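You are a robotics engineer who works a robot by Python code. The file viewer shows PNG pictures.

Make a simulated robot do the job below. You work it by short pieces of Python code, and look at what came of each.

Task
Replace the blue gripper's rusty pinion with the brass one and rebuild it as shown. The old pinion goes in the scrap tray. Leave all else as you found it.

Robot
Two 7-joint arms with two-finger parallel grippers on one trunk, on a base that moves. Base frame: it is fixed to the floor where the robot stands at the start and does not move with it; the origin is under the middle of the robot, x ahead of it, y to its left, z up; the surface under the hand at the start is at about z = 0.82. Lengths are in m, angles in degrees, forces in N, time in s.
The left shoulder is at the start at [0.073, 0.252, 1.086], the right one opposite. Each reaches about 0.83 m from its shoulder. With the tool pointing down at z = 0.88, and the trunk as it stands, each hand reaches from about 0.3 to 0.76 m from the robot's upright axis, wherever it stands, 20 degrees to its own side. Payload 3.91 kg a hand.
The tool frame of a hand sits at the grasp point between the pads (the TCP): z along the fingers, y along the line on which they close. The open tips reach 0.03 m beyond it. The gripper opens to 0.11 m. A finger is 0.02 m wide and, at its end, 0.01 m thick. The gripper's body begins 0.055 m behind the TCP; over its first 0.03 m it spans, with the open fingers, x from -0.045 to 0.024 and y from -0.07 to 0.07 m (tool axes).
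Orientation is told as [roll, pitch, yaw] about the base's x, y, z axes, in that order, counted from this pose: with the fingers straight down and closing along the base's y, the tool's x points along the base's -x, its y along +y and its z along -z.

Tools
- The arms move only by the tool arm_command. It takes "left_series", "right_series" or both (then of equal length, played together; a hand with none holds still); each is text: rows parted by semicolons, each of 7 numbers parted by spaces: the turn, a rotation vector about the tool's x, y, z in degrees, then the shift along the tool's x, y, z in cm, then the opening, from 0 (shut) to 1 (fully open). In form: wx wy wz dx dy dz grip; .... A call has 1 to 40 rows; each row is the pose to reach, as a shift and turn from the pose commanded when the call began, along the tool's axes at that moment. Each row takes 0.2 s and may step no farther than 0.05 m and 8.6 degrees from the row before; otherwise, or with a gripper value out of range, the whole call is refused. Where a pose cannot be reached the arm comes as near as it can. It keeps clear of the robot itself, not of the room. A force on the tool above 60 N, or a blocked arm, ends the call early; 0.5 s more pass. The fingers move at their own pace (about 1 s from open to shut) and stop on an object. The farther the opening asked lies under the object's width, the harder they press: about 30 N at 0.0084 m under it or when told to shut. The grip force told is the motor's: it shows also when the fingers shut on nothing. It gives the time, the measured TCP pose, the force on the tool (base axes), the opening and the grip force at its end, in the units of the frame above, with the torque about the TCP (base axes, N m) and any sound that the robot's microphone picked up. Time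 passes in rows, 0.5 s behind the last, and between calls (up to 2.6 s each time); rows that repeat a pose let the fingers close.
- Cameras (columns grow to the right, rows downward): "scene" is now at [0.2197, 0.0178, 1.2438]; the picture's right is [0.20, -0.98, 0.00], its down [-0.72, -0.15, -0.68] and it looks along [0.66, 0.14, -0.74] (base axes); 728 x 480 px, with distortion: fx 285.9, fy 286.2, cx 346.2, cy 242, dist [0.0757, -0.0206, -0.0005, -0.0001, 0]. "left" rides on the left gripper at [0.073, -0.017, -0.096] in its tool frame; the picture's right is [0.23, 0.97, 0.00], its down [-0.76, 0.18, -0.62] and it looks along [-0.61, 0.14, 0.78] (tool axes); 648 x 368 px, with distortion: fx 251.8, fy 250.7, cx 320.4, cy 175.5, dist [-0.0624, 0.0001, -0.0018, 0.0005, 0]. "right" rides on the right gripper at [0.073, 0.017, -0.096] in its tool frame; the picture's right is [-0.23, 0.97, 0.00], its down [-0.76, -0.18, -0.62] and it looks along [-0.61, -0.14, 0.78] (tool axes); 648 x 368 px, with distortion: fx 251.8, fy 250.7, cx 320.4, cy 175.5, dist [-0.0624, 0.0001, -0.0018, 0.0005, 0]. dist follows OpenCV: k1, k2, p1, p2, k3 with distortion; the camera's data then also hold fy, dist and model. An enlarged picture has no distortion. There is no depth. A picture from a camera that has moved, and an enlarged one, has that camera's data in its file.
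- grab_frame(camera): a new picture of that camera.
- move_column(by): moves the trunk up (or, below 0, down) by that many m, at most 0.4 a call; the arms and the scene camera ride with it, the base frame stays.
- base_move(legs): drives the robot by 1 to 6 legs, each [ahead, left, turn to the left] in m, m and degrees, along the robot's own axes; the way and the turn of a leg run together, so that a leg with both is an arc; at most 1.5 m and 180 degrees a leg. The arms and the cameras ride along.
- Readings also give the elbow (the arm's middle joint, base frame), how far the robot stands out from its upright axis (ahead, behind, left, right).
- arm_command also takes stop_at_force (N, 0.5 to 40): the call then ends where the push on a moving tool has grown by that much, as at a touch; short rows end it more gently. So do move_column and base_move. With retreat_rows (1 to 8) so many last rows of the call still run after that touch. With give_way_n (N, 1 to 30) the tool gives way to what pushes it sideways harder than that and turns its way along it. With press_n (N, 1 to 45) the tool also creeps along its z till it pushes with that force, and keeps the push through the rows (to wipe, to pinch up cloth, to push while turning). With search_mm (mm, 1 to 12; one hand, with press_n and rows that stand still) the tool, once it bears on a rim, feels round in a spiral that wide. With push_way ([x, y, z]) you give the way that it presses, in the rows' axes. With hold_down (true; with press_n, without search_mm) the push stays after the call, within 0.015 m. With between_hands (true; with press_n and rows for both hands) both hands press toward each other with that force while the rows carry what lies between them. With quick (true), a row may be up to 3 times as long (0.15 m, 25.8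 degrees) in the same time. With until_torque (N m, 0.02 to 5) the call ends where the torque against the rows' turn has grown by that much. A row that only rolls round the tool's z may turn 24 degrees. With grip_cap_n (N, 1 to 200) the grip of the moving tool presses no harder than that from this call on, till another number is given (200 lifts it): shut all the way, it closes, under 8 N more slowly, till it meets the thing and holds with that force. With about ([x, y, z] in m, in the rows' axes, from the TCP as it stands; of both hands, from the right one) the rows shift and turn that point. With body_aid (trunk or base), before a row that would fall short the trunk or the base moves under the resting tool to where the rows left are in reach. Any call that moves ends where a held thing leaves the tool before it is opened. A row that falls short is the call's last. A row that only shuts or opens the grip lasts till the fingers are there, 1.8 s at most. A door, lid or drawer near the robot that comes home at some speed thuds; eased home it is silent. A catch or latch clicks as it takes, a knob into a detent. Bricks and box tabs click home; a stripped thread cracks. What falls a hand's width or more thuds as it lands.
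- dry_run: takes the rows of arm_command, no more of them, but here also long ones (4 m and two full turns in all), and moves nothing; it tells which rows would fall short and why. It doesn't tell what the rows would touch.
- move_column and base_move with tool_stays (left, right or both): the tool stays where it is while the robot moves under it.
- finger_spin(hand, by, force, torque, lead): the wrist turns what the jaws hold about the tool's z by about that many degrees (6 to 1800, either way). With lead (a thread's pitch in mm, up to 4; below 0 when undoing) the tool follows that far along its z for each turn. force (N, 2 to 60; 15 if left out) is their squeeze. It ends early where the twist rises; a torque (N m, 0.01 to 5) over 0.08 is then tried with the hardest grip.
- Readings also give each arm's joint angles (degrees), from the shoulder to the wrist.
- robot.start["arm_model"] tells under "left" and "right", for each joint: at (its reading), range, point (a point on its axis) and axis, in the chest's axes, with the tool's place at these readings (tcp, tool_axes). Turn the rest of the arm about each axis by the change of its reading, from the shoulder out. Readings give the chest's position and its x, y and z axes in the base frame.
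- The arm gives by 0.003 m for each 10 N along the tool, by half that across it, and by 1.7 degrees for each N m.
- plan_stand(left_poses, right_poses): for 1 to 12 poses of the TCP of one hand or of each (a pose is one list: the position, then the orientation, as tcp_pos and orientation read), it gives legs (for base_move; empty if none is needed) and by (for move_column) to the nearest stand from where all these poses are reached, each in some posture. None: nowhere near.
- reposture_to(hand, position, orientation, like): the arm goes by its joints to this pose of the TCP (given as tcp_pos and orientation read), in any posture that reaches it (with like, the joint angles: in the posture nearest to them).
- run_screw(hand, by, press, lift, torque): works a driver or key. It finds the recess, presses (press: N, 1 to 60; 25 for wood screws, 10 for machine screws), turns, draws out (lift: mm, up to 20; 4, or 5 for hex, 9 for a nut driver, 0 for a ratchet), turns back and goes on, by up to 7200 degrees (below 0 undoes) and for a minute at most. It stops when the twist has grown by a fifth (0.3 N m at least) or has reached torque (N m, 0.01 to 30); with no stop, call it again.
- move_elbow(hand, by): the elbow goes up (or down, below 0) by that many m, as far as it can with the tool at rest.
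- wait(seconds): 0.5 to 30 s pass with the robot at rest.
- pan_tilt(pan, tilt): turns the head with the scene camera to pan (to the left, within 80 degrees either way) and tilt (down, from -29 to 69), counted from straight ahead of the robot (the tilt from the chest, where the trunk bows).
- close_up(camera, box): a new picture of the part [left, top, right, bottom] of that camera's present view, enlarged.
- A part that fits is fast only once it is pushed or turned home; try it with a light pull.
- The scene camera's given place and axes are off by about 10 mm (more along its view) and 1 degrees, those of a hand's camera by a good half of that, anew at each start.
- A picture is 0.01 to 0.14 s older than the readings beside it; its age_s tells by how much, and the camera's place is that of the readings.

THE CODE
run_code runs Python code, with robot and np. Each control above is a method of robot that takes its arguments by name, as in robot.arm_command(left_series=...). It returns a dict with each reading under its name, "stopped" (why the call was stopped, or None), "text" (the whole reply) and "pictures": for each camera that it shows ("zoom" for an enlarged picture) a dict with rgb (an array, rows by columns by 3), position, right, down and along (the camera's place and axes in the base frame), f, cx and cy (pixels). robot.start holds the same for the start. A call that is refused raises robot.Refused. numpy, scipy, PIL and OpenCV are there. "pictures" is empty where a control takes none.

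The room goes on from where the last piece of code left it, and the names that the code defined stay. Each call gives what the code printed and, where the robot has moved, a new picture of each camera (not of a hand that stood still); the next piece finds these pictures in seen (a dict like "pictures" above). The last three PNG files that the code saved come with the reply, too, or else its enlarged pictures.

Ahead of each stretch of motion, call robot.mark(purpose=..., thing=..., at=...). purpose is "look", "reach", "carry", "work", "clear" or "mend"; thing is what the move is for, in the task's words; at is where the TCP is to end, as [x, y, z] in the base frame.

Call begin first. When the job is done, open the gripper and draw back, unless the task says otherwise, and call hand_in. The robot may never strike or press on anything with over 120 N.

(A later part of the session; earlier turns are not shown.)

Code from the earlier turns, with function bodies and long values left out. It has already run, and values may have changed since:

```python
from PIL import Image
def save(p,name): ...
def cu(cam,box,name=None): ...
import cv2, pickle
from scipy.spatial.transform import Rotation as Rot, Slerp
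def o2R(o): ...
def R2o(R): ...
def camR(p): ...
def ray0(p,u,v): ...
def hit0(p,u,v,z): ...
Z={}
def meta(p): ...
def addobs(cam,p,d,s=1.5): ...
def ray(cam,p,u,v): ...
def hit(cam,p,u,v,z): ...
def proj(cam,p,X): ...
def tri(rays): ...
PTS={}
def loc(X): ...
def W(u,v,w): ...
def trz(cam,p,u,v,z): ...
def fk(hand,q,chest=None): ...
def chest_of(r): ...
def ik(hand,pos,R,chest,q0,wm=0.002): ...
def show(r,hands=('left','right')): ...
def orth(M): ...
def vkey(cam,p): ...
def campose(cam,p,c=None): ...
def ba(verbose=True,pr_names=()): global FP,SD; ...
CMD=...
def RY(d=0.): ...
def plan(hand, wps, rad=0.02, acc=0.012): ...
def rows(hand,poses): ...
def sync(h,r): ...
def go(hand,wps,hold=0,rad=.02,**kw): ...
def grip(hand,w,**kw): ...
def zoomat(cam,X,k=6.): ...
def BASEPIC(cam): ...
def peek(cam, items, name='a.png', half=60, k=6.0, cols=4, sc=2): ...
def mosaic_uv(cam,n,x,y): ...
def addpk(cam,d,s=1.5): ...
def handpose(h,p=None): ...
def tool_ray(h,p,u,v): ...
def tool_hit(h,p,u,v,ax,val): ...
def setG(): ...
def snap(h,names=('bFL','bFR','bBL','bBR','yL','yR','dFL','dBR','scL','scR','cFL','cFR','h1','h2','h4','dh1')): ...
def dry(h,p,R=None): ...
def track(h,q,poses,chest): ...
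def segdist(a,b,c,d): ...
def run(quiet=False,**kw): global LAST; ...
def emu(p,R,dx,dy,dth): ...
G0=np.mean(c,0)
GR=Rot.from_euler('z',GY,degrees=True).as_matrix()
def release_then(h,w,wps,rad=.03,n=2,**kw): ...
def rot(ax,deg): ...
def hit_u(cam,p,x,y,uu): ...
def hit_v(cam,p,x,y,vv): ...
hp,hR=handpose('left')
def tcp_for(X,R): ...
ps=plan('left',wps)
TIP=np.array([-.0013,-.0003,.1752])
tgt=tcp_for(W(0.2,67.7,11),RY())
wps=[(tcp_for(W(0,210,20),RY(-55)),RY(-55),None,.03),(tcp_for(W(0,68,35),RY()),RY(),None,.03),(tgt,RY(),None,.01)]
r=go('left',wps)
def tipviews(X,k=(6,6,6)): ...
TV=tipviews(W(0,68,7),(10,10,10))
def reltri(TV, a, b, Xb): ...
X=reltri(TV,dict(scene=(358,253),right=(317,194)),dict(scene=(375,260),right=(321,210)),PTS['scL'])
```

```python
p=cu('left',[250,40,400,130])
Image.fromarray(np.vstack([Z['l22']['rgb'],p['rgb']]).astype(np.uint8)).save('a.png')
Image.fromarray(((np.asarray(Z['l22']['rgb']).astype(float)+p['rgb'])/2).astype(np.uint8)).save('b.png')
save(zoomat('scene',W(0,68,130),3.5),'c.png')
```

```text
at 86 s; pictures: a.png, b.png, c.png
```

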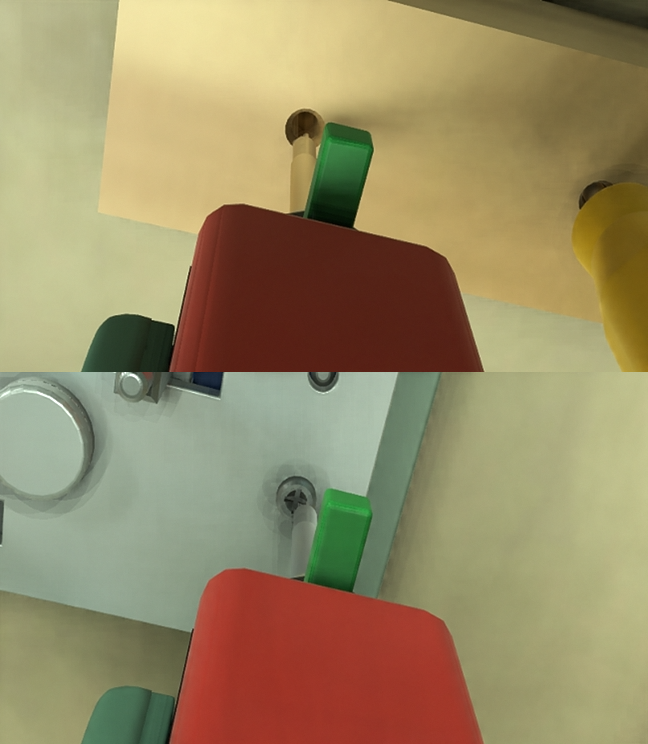

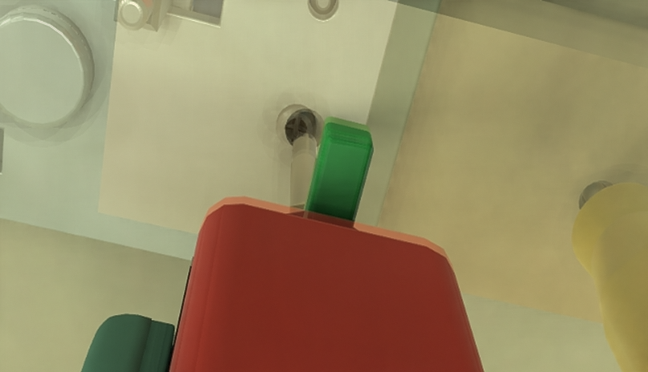

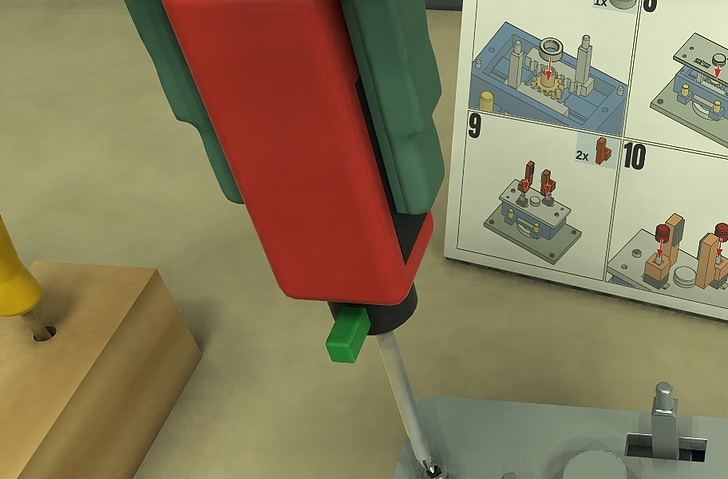

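```python
def drv_edge():
    p=cu('left',[250,40,400,130]); im=np.asarray(p['rgb']).astype(float); red=im[...,0]-im[...,1]
    out=[]
    for x in (255,275,380,400):
        c=red[150:300,x-3:x+4].mean(1); th=(c[-10:].mean()+c[:10].mean())/2; i=np.argmax(c>th); out.append(150+i-1+(th-c[i-1])/(c[i]-c[i-1]))
    return np.round(out,1)
print(drv_edge())
p=CMD['left'][0]+GR@np.array([.0003,-.0021,.003])
r=go('left',[(p,None,None,.003)])
print(drv_edge())
TV=tipviews(W(0,68,7),(10,10,10))
```

```text
[198.5 203.2 227.1 232.2]
left n 2 cmd [ -0.8  65.9 189.2] err [-0.2  0.5 -1.3] [0.1 0.1 0. ] F [-0.6  0.5 -3.4] T [0.   0.02 0.  ] w 0.0422 29.6 elbow [0.4112, 0.4833, 1.2267]
[198.4 203.2 227.3 231.8]
at 87 s; pictures: scene, left, a.png, b.png, c.png
```

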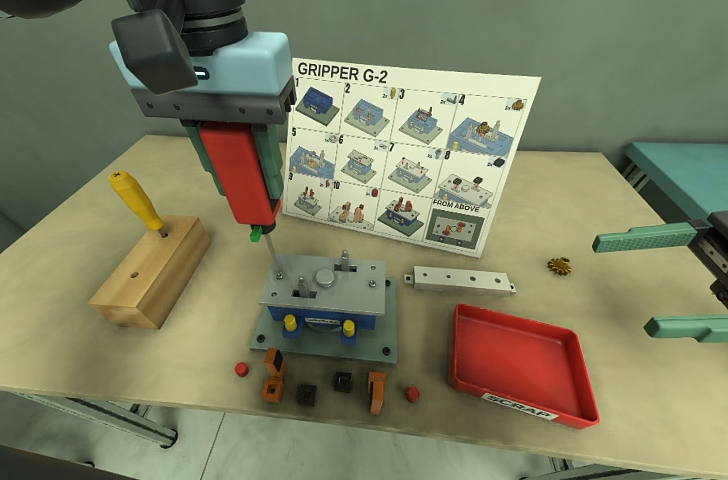

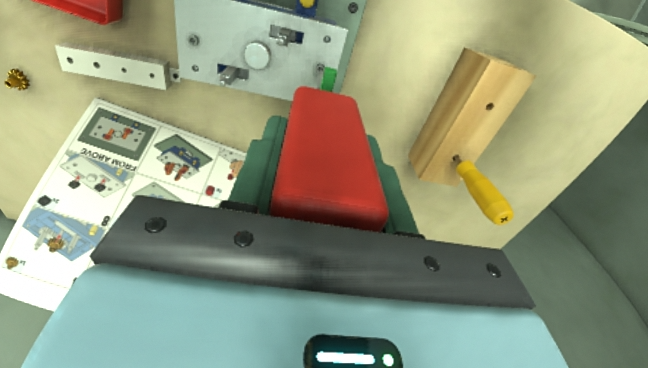

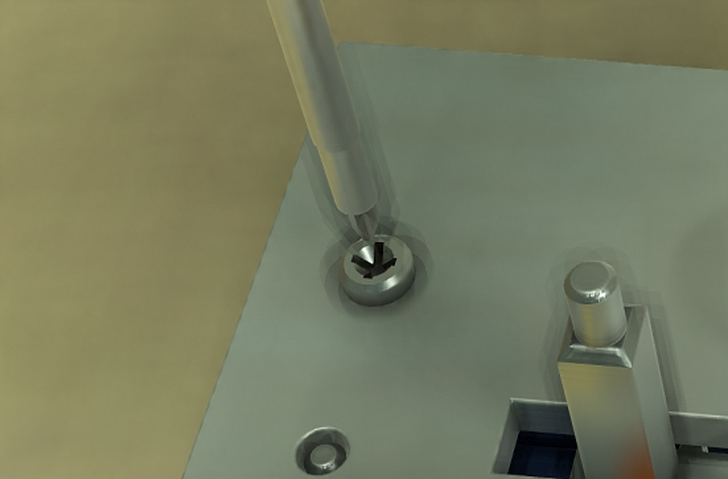

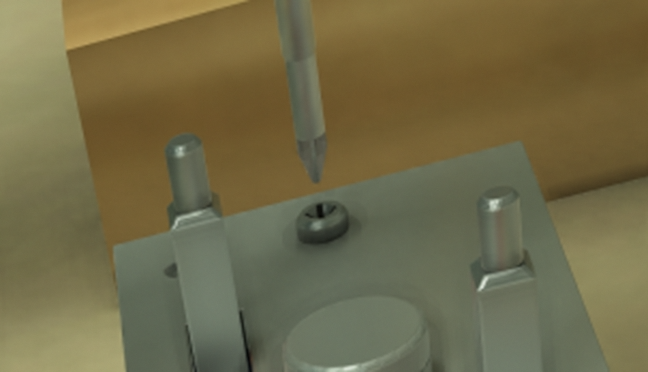

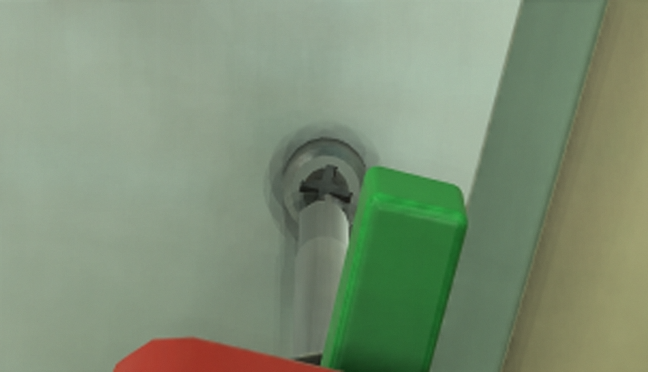

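```python
SCL0=[CMD['left'][0].copy(),CMD['left'][1].copy()]
robot.mark(purpose='work',thing='left cover screw',at=list(CMD['left'][0]-[0,0,.006]))
r=robot.run_screw(hand='left',by=-5400,press=12,lift=4); LAST=r
print(r['text']); print(loc(r['left_tcp_pos'])); print(drv_edge())
TV=tipviews(W(0,68,7),(10,10,10))
```

```text
time_s: 166.6
left_tcp_pos: [0.5711, 0.2295, 1.0931]
left_orientation: [0.6, 0.3, 13.8]
left_wrist_force: [-0.1, 0.5, -2.9]
left_ft_torque: [-0.01, -0.02, 0.01]
left_grip_width: 0.0422
left_finger_force: 29.9
left_joint angles: [146.4, 39.4, -87.7, 108.7, 115.6, -101.5, 77.7]
left_elbow: [0.4183, 0.4871, 1.2145]
right_tcp_pos: [0.6281, -0.1665, 1.019]
right_orientation: [0.2, 74.8, -75.7]
right_wrist_force: [-0.2, 0.1, -0.1]
right_ft_torque: [0.02, 0.02, -0.04]
right_grip_width: 0.0849
right_finger_force: 0.0
right_joint angles: [93.4, 73.8, -62.1, 110.1, -25.3, 63.9, -77.5]
right_elbow: [0.4244, -0.5297, 1.0497]
trunk travel left (down, up): [-0.355, 0.159]
robot x, y, heading: [0.1622, 0.0013, 8.4]
stands out: [0.503, 0.305, 0.503, 0.636]
chest position: [0.2185, 0.0097, 1.1006]
chest axes: [[0.8535, 0.1238, -0.5061], [-0.1436, 0.9896, -0.0001], [0.5008, 0.0727, 0.8625]]
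head pan, tilt: [11.5, 47.4]
turned: 0.0
stopped: it comes no further out
[ -1.1518  67.787  184.7212]
[198.2 202.9 227.  231.8]
at 167 s; pictures: scene, left, a.png, b.png, c.png
```

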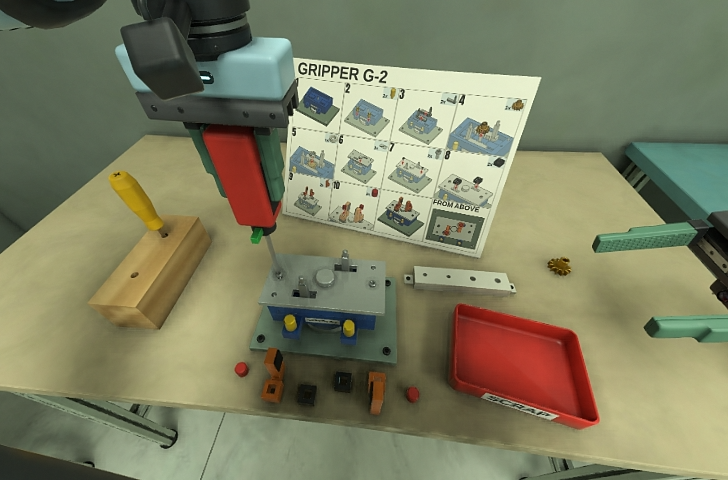

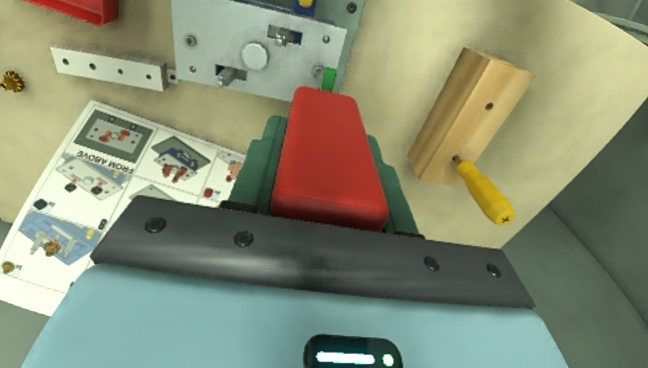

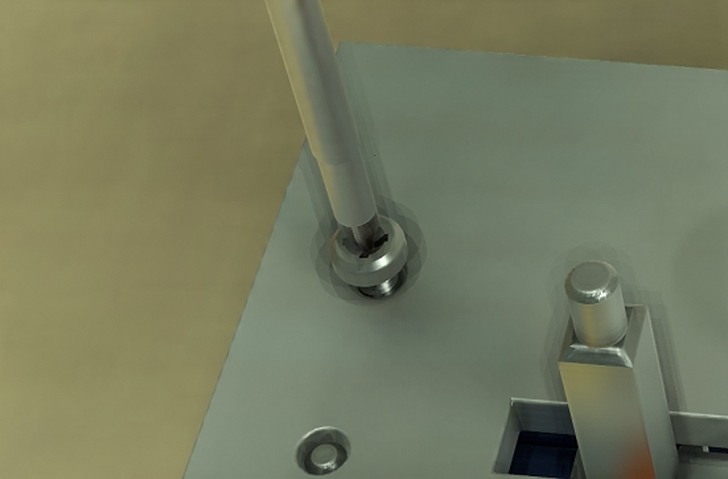

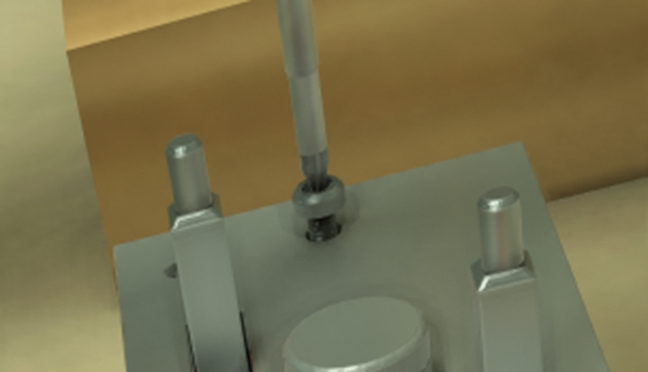

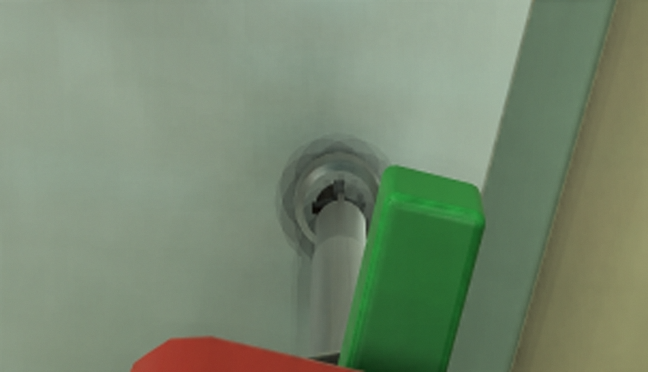

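```python
def resync(h,r=None):
    r=LAST if r is None else r
    sync(h,r); a=o2R(r[h+'_orientation']); b=handpose(h)[1]; CMD[h][1]=Rot.from_matrix([a,b]).mean().as_matrix()
    CMD[h][0]=CMD[h][0]+(handpose(h)[0]-np.array(r[h+'_tcp_pos']))/2
resync('left'); print(loc(CMD['left'][0]),R2o(CMD['left'][1]))
robot.mark(purpose='carry',thing='left cover screw',at=list(tcp_for(PTS['h1']+[0,0,.012],RY())))
p=CMD['left'][0]
r=go('left',[(p+[0,0,.008],None,None,.002),(p+[0,0,.020],None,None,.005)])
TV=tipviews(W(0,68,15),(10,10,10)); print(drv_edge())
```

```text
[ -0.6781  67.6616 185.7995] [ 0.5996  0.2948 13.8691]
left n 7 cmd [ -0.7  67.7 205.8] err [ 0.3 -1.8  0.7] [-0.   0.  -0.1] F [ 0.  -0.3 -2.7] T [ 0.02  0.01 -0.02] w 0.0422 29.8 elbow [0.4193, 0.4818, 1.2212]
[198.  202.7 226.8 231.9]
at 168 s; pictures: scene, left, a.png, b.png, c.png
```

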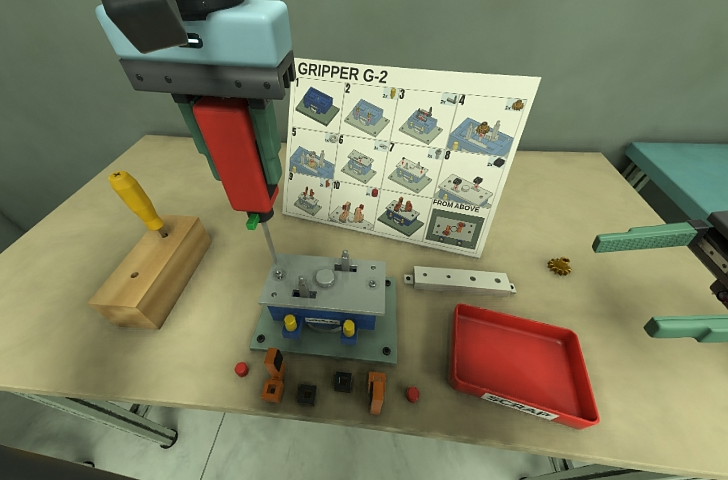

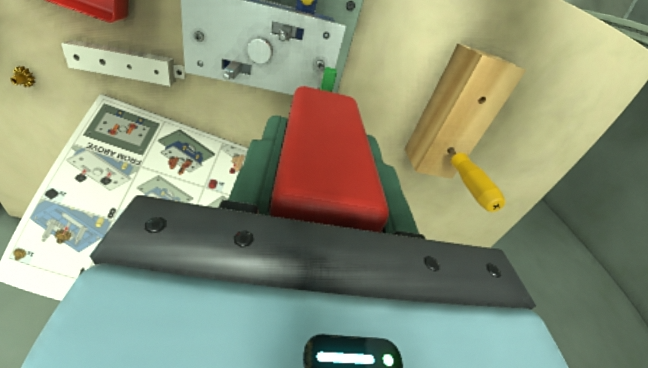

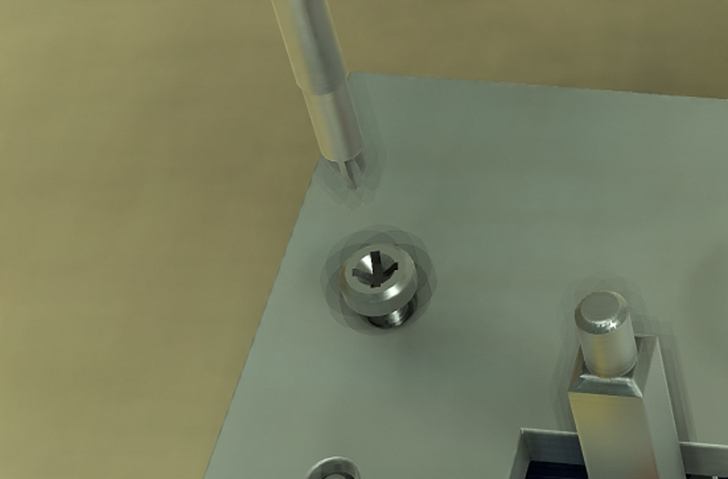

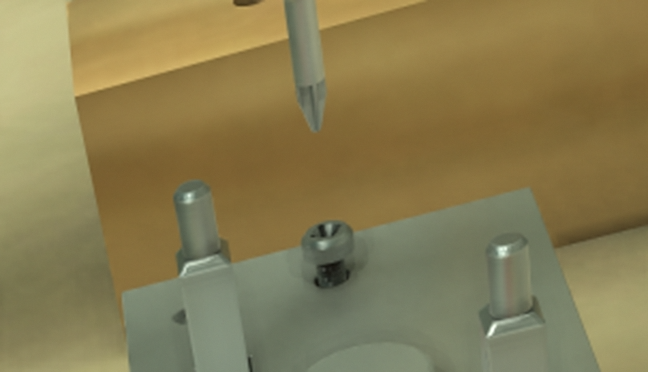

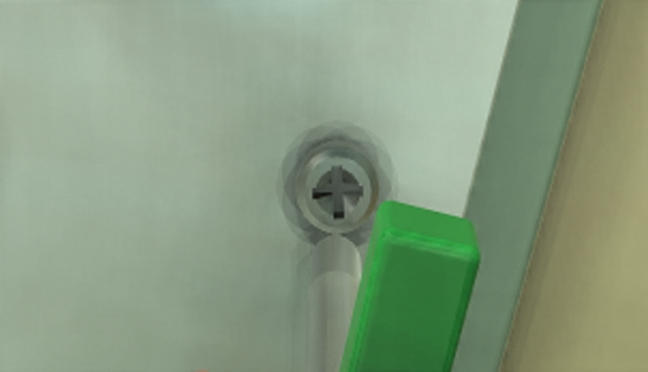

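```python
# hole centre on the cover as the common reference
HL=PTS['scL'].copy(); HL[2]=PTS['dFL'][2]
ref=dict(scene=(392,311),right=(332,279))
Xh=reltri(TV,dict(scene=(376,268),right=(327,231)),ref,HL); print('head',loc(Xh))
Xt=reltri(TV,dict(scene=(354,189),right=(315,131)),ref,HL); print('tip',loc(Xt))
print('direct',loc(tri([ray('scene',TV['scene'],376,268),ray('right',TV['right'],327,231),ray('left',TV['left'],337,191)])))
print(CMD['left'][1].T@(Xt-CMD['left'][0])*1000)
save(zoomat('scene',W(0,68,5),20),'a.png'); save(zoomat('right',W(0,68,5),20),'b.png')
```

```text
miss [np.float64(0.33), np.float64(0.33)]
head [ 0.6466 68.1482  8.6564]
miss [np.float64(0.24), np.float64(0.24)]
tip [ 0.7406 67.7743 27.2304]
direct [ 0.1941 68.8017  8.5447]
[ -2.3378  -1.7583 178.5509]
at 168 s; pictures: a.png, b.png
```

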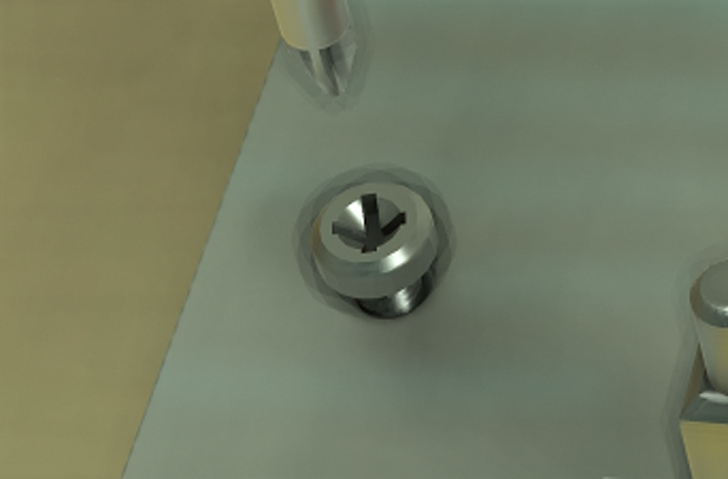

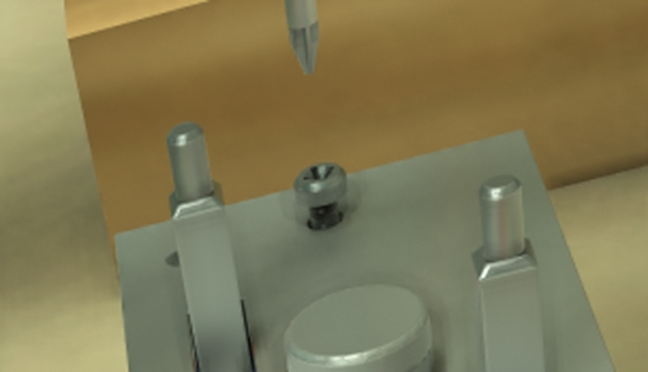

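```python
robot.mark(purpose='work',thing='left cover screw',at=list(CMD['left'][0]))
r=go('left',[(CMD['left'][0]+GR@np.array([-.0001,.0003,-.0145]),None,None,.006)])
r=robot.run_screw(hand='left',by=-360,press=5,lift=20); LAST=r
print(r['time_s'],r['text'].split('head pan')[1]); print(loc(r['left_tcp_pos']),r['left_orientation'],r['left_wrist_force']); print(drv_edge())
TV=tipviews(W(0,68,15),(10,10,10))
```

```text
left n 3 cmd [ -0.8  68.  191.3] err [-1.2 -2.1 -0.3] [-0.  0.  0.] F [ 0.1 -0.4 -3.4] T [-0.02 -0.   -0.01] w 0.0422 29.7 elbow [0.4182, 0.4802, 1.2124]
261.7 , tilt: [11.5, 47.4]
turned: 0.0
stopped: the bit has found no recess
[ -1.1164  65.4103 185.9212] [0.1, 1.1, -52.1] [-0.4, -0.9, -3.7]
[198.  202.7 227.4 232.2]
at 262 s; pictures: scene, left, a.png, b.png, c.png
```

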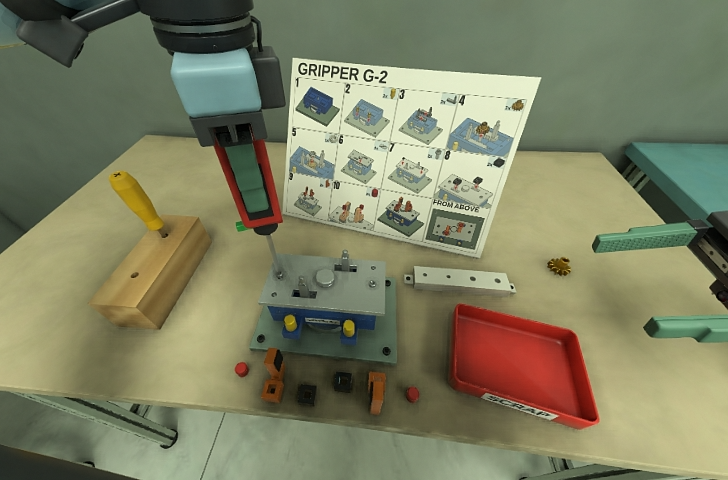

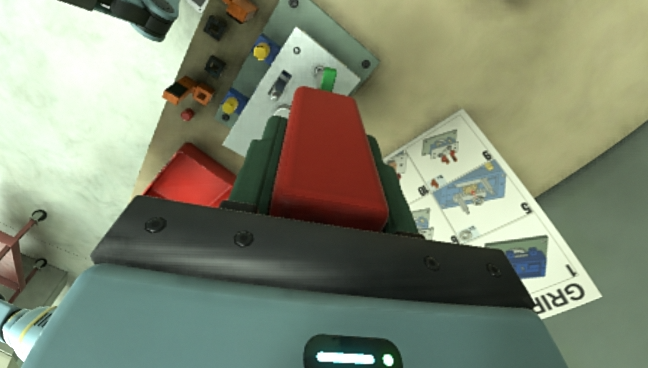

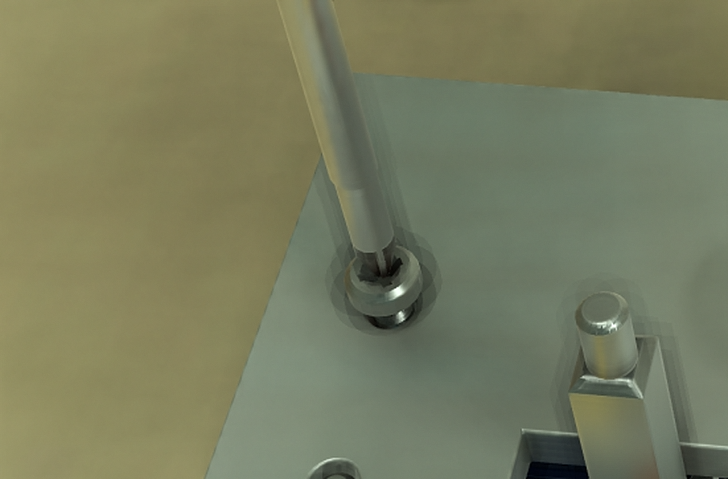

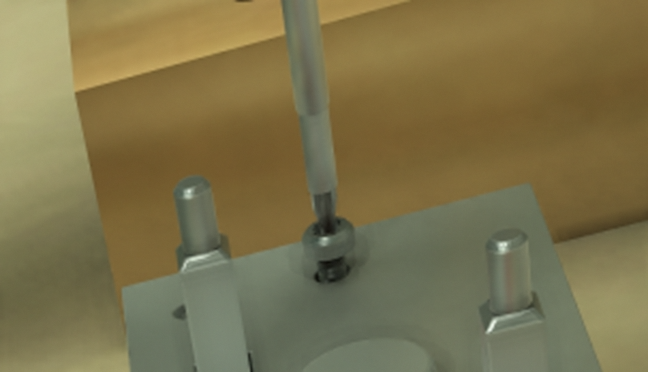

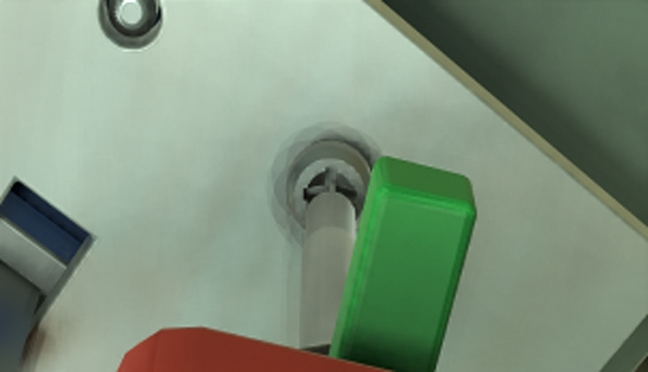

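```python
def big(cam,X,name=None,k=6,half=70,sc=5):
    p=zoomat(cam,X,k); u,v=proj(cam,p,X)
    M=np.array([[sc,0,(half-u)*sc],[0,sc,(half-v)*sc]],float)
    im=cv2.warpAffine(np.asarray(p['rgb']).astype(np.uint8),M,(2*half*sc,2*half*sc),flags=cv2.INTER_LANCZOS4)
    if name: Image.fromarray(im).save(name)
    q=meta(p); q=dict(q); q['f']=p['f']*sc; q['cx']=(p['cx']+half-u)*sc; q['cy']=(p['cy']+half-v)*sc; q['rgb']=im
    return q
def three(X,name='a.png',cams=('scene','right','left'),k=8,half=50,sc=4):
    out={c:big(c,X,None,k,half,sc) for c in cams}
    Image.fromarray(np.hstack([out[c]['rgb'] for c in cams])).save(name); return out
TV=three(W(0,68,9))
print(LAST['text'])
```

```text
time_s: 261.7
left_tcp_pos: [0.5717, 0.2272, 1.0943]
left_orientation: [0.1, 1.1, -52.1]
left_wrist_force: [-0.4, -0.9, -3.7]
left_ft_torque: [0.02, 0.01, -0.01]
left_grip_width: 0.0422
left_finger_force: 30.0
left_joint angles: [140.8, 38.4, -80.7, 108.4, 112.9, -106.2, 14.0]
left_elbow: [0.4316, 0.4823, 1.191]
right_tcp_pos: [0.6281, -0.1664, 1.0191]
right_orientation: [0.2, 74.9, -75.6]
right_wrist_force: [0.3, 0.4, 0.1]
right_ft_torque: [-0.02, -0.03, 0.04]
right_grip_width: 0.0849
right_finger_force: 0.1
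right_joint angles: [93.4, 73.8, -62.1, 110.1, -25.3, 63.9, -77.6]
right_elbow: [0.4244, -0.5297, 1.0497]
trunk travel left (down, up): [-0.357, 0.158]
robot x, y, heading: [0.1622, 0.0013, 8.4]
stands out: [0.503, 0.305, 0.503, 0.636]
chest position: [0.2184, 0.0097, 1.1009]
chest axes: [[0.8537, 0.1238, -0.5058], [-0.1436, 0.9896, -0.0001], [0.5005, 0.0727, 0.8627]]
head pan, tilt: [11.5, 47.4]
turned: 0.0
stopped: the bit has found no recess
at 262 s; pictures: a.png
```

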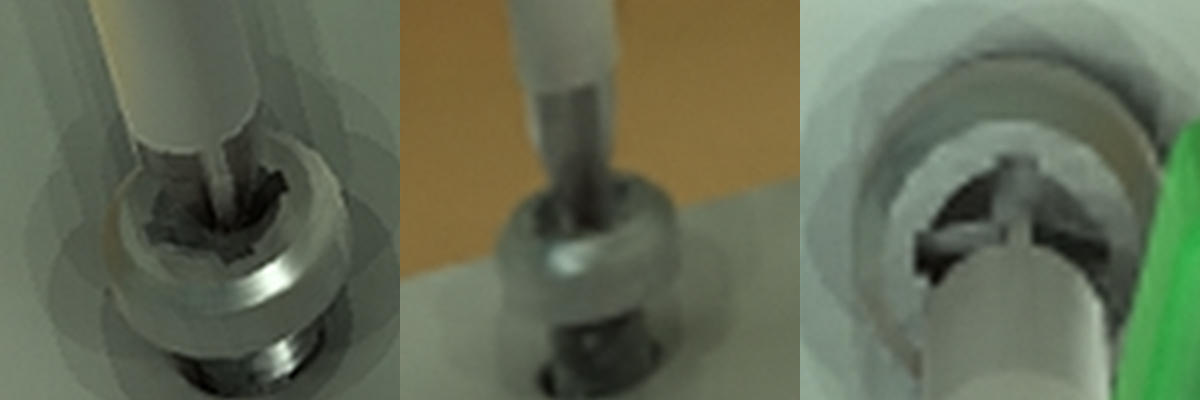

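```python
resync('left'); print(loc(CMD['left'][0]),R2o(CMD['left'][1]))
r=go('left',[(CMD['left'][0]+[0,0,-.003],None,None,.001)],hold=1)
print(r['left_wrist_force'],loc(r['left_tcp_pos']))
TV=three(W(0,68,9))
```

```text
[  0.2636  65.5089 186.9499] [  0.1633   1.0771 -52.1394]
left n 4 cmd [  0.3  65.5 183.9] err [-1.4  0.1 -0.3] [-0.   0.1  0. ] F [-1.4 -0.3 -0.5] T [ 0.01  0.04 -0.02] w 0.0422 29.9 elbow [0.4233, 0.4831, 1.2041]
[-1.3, -0.6, -0.5] [ -1.1659  65.6283 183.6212]
at 263 s; pictures: scene, a.png
```

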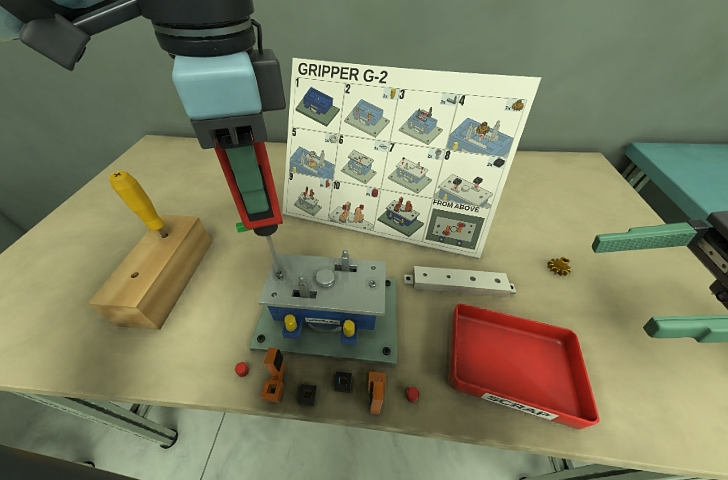

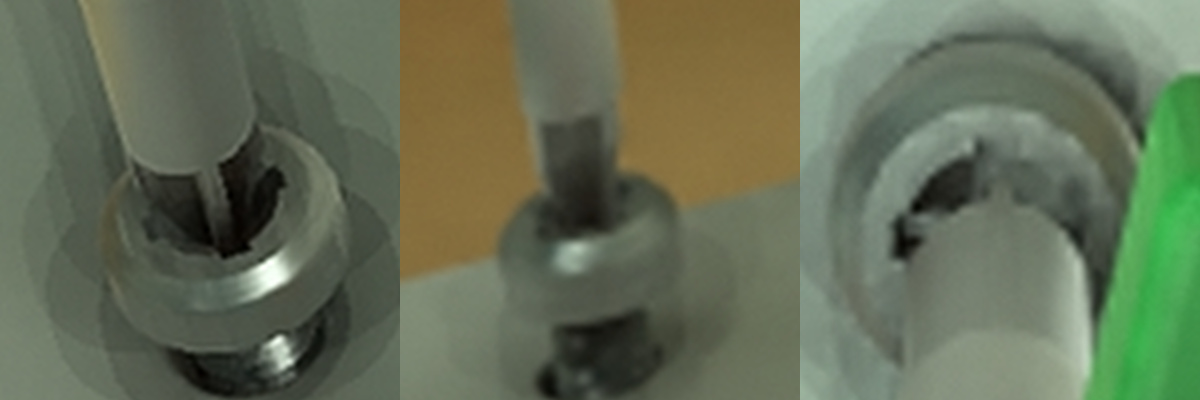

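```python
p=CMD['left'][0]+GR@np.array([-.0005,0,-.0008])
r=go('left',[(p,None,None,.001)],hold=1)
TV=three(W(0,68,9),'a.png')
r=go('left',[(p+[0,0,.007],None,None,.0015)])
TV=three(W(0,68,11),'b.png')
```

```text
left n 2 cmd [ -0.2  65.5 183.1] err [-1.3  0.6  0.6] [ 0.2 -0.4  0. ] F [ 0.3 -0.7 -0.4] T [ 0.06 -0.1  -0.03] w 0.0422 30.1 elbow [0.4233, 0.4831, 1.2041]
left n 5 cmd [ -0.2  65.5 190.1] err [ 0.5 -0.3 -1.5] [ 0.  -0.  -0.1] F [ 0.4  0.4 -3.4] T [ 0.03 -0.02  0.01] w 0.0422 29.7 elbow [0.4247, 0.4817, 1.2066]
at 264 s; pictures: scene, left, a.png, b.png
```

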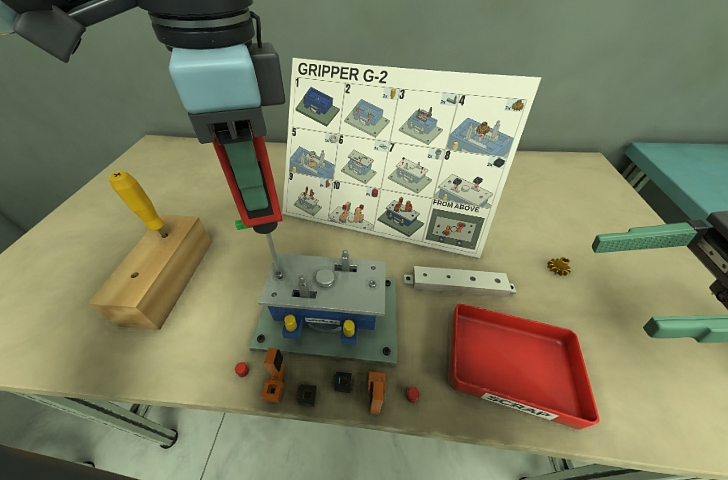

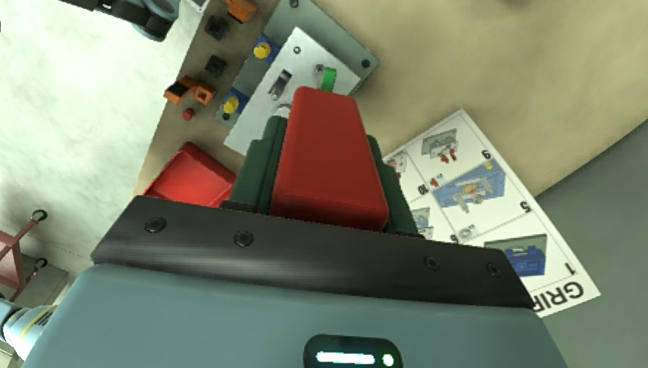

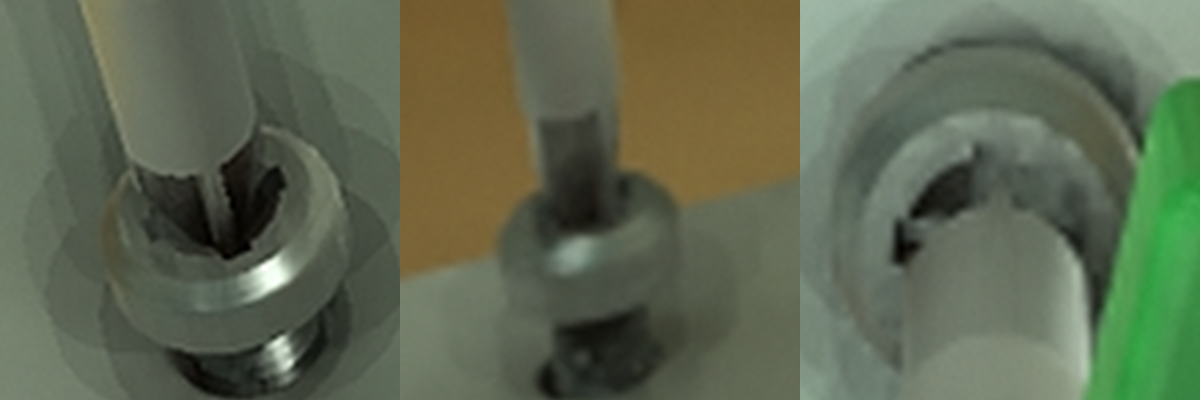

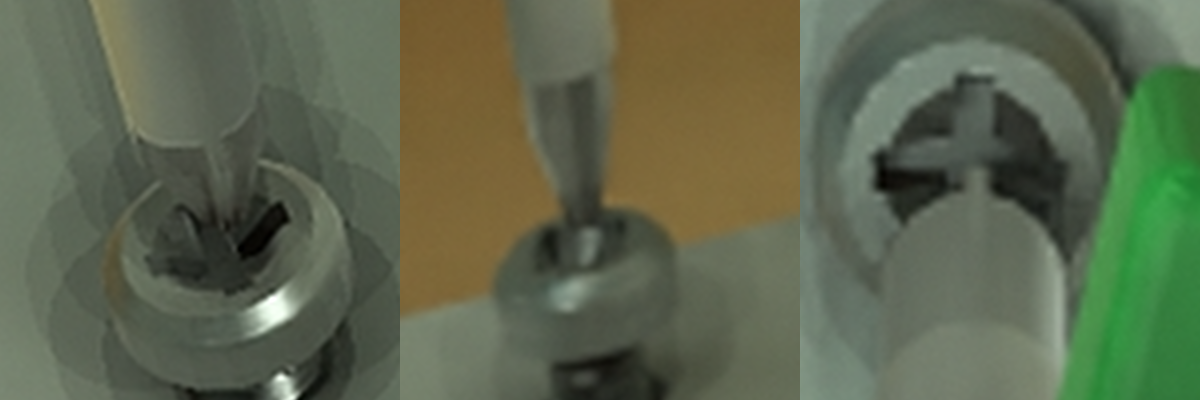

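```python
q=big('scene',PTS['cFR'],'a.png',half=50,sc=4)
Z['sheet7']=cu('scene',[395,150,440,180],'b.png')
TV=three(W(0,68,5),'c.png',cams=('scene','right'),half=50,sc=5)
```

```text
at 264 s; pictures: a.png, b.png, c.png
```

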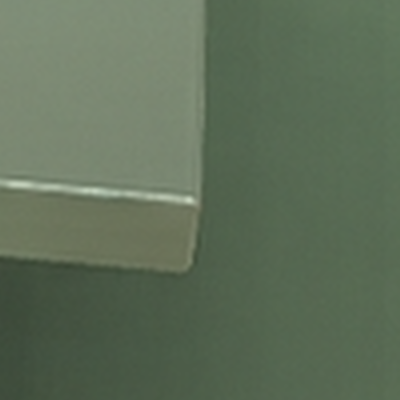

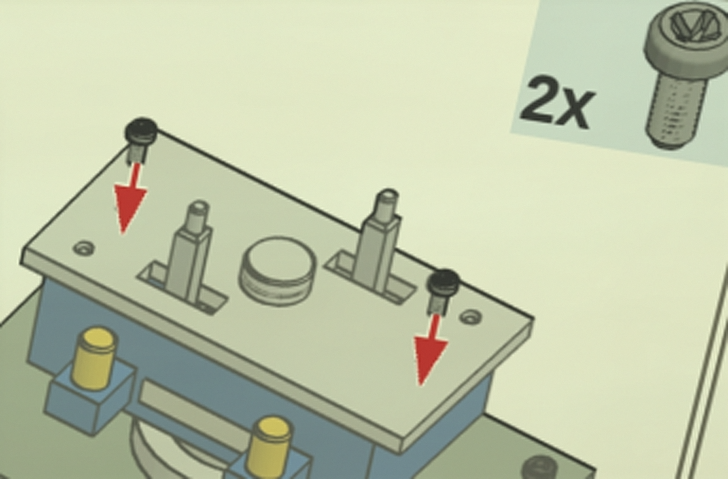

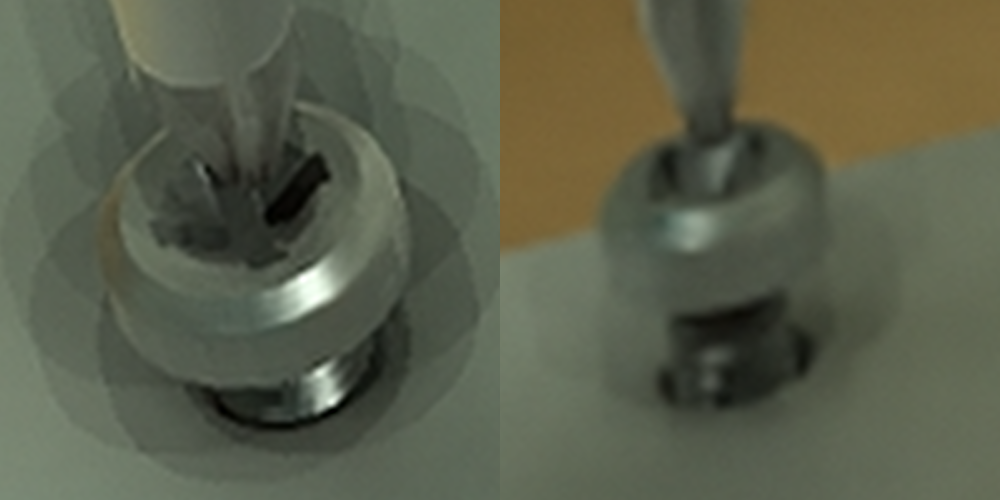

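```python
print('cover edge',hit_u('scene',q,196,201,-43.5),hit_u('scene',q,188,271,-43.5))
s,rr=TV['scene'],TV['right']
ref=dict(scene=(295,355),right=(735-500,372))
print('head top',loc(reltri(TV,dict(scene=(240,200),right=(710-500,163)),ref,HL)))
for uv in [(602-500,230),(830-500,195),(670-500,330),(788-500,310),(657-500,385),(815-500,355)]: print(hit_v('right',rr,*uv,68))
```

```text
cover edge [-43.5 -86.4  -2.1] [-43.5 -86.6 -10. ]
miss [np.float64(0.05), np.float64(0.05)]
head top [ 0.2709 67.752   8.6607]
[-6.7 68.   7.5]
[ 4.  68.   6.5]
[-4.2 68.   2.4]
[ 1.4 68.   2. ]
[-5.2 68.   0.2]
[ 2.4 68.  -0.3]
at 264 s; pictures: none, as the robot has not moved
```

```python
p=CMD['left'][0].copy(); p[2]=G0[2]+.1795
r=go('left',[(p,None,None,.002)],hold=3)
print(r['text'].split('head pan')[1])
TV=three(W(0,68,9),'a.png')
```

```text
left n 9 cmd [ -0.2  65.5 179.5] err [-1.3  0.8  4.3] [ 0.1 -0.3  0. ] F [ 0.5  0.8 10.5] T [ 0.17  0.02 -0.03] w 0.0422 29.7 elbow [0.4209, 0.4833, 1.2064]
, tilt: [11.5, 47.4]
at 267 s; pictures: scene, left, a.png
```

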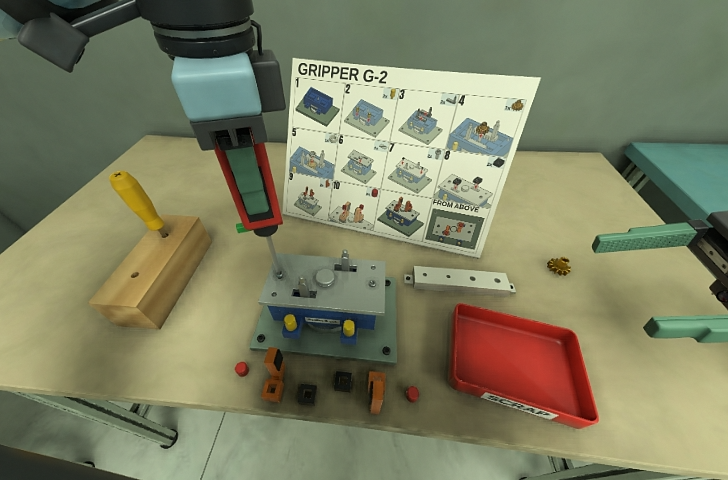

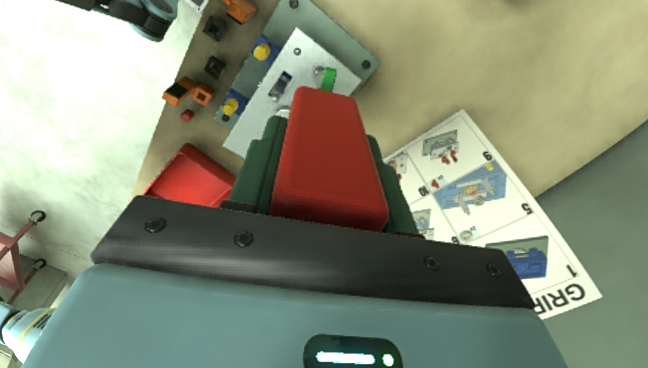

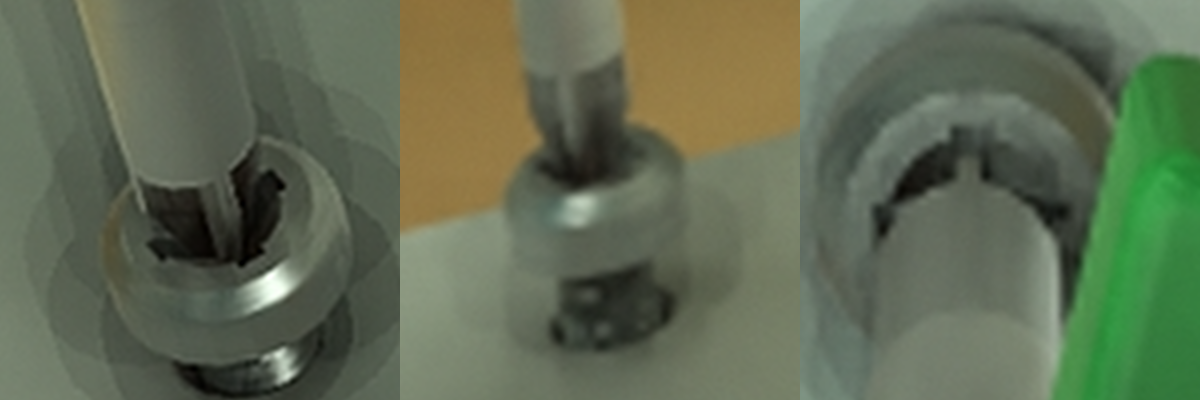

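```python
r=robot.wait(seconds=0.5); LAST=r; print(r['time_s'],r['left_wrist_force'],r['left_ft_torque'],r['text'].split('head pan')[1])
TV=three(W(0,68,9),'a.png')
```

```text
269.7 [0.4, 0.5, 10.9] [0.11, -0.03, 0.01] , tilt: [11.5, 47.4]
at 270 s; pictures: scene, a.png
```

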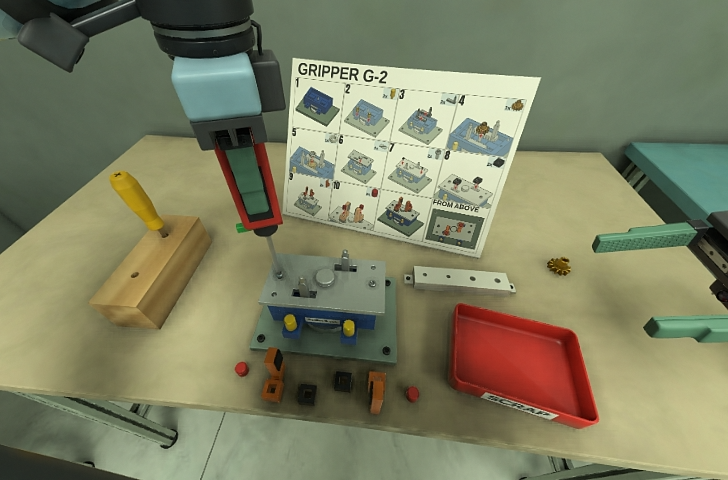

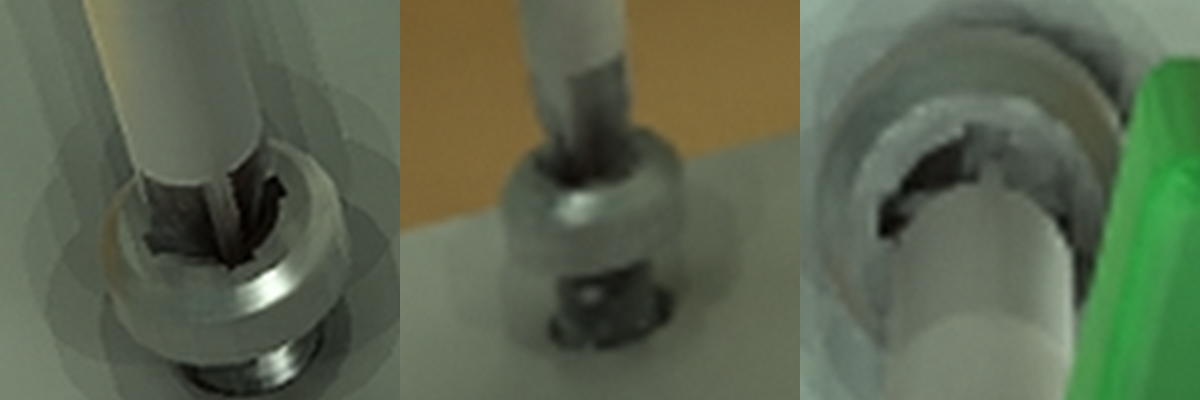

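```python
p=CMD['left'][0].copy()
r=go('left',[(p+[0,0,.0045],None,None,.0015),(p+[0,0,.0115],None,None,.001)])
TV=three(W(0,68,12),'a.png')
```

```text
left n 11 cmd [ -0.2  65.5 191. ] err [-1.  -1.5 -2.1] [ 0.  -0.   0.1] F [-0.2  1.  -3.7] T [0.02 0.   0.04] w 0.0422 30.1 elbow [0.4231, 0.4831, 1.2087]
at 275 s; pictures: scene, left, a.png
```

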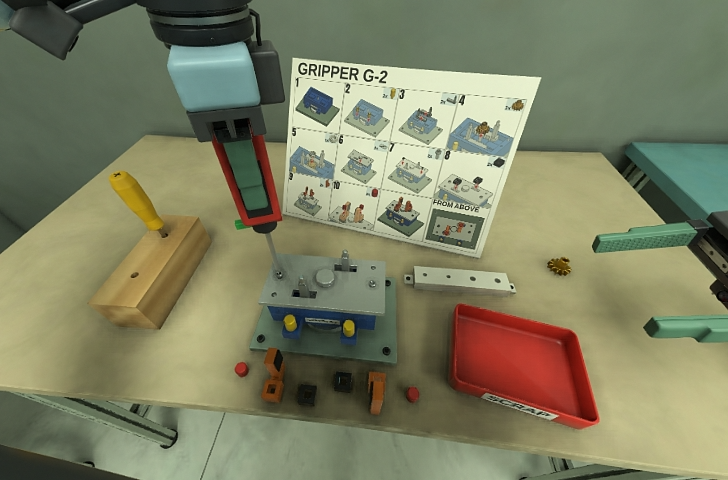

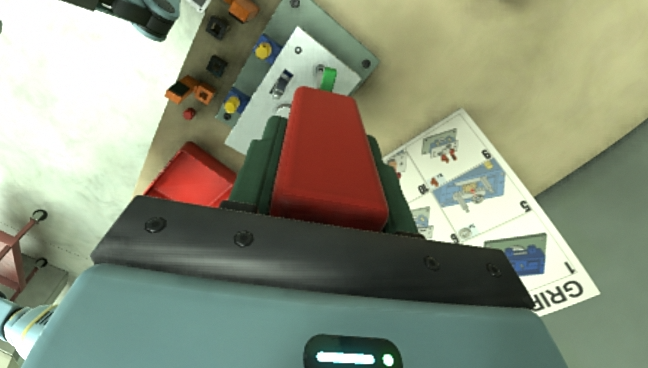

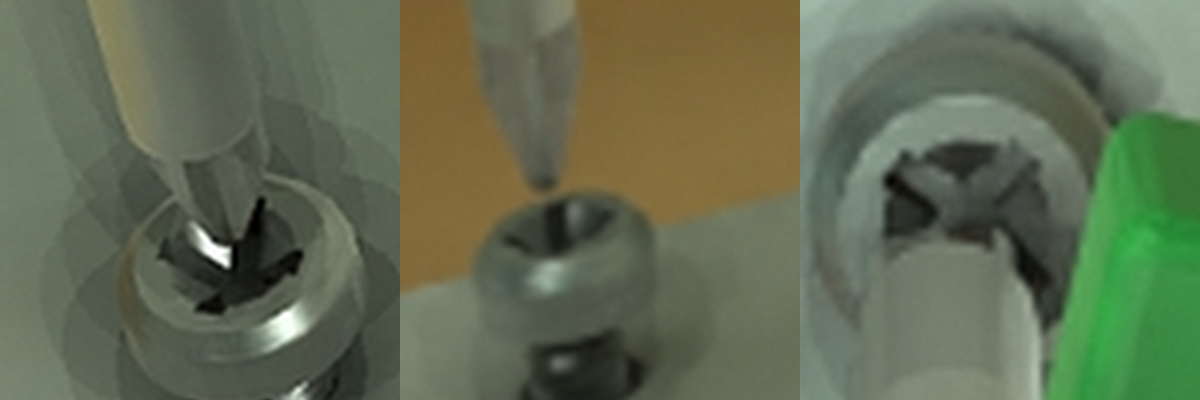

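```python
def cross_angle(cam,p,pts,z):
    P=np.array([loc(hit(cam,p,u,v,z))[:2] for u,v in pts]); c=P.mean(0); a=np.arctan2(*(P-c).T[::-1])
    return np.degrees(np.angle(np.exp(4j*a).mean()))/4,c
print('left screw = bit',cross_angle('scene',TV['scene'],[(160,252),(262,200),(301,257),(200,308)],G0[2]+.0087))
print('left cam',cross_angle('left',TV['left'],[(897-800,160),(1027-800,150),(1045-800,285),(893-800,295)],G0[2]+.0087))
TR=three(PTS['scR'],'a.png',k=6,half=40,sc=5)
```

```text
left screw = bit (np.float64(-3.983587956450397), array([-0.4917, 67.0741]))
left cam (np.float64(-4.251761036034243), array([ 0.0785, 66.0478]))
at 275 s; pictures: a.png
```

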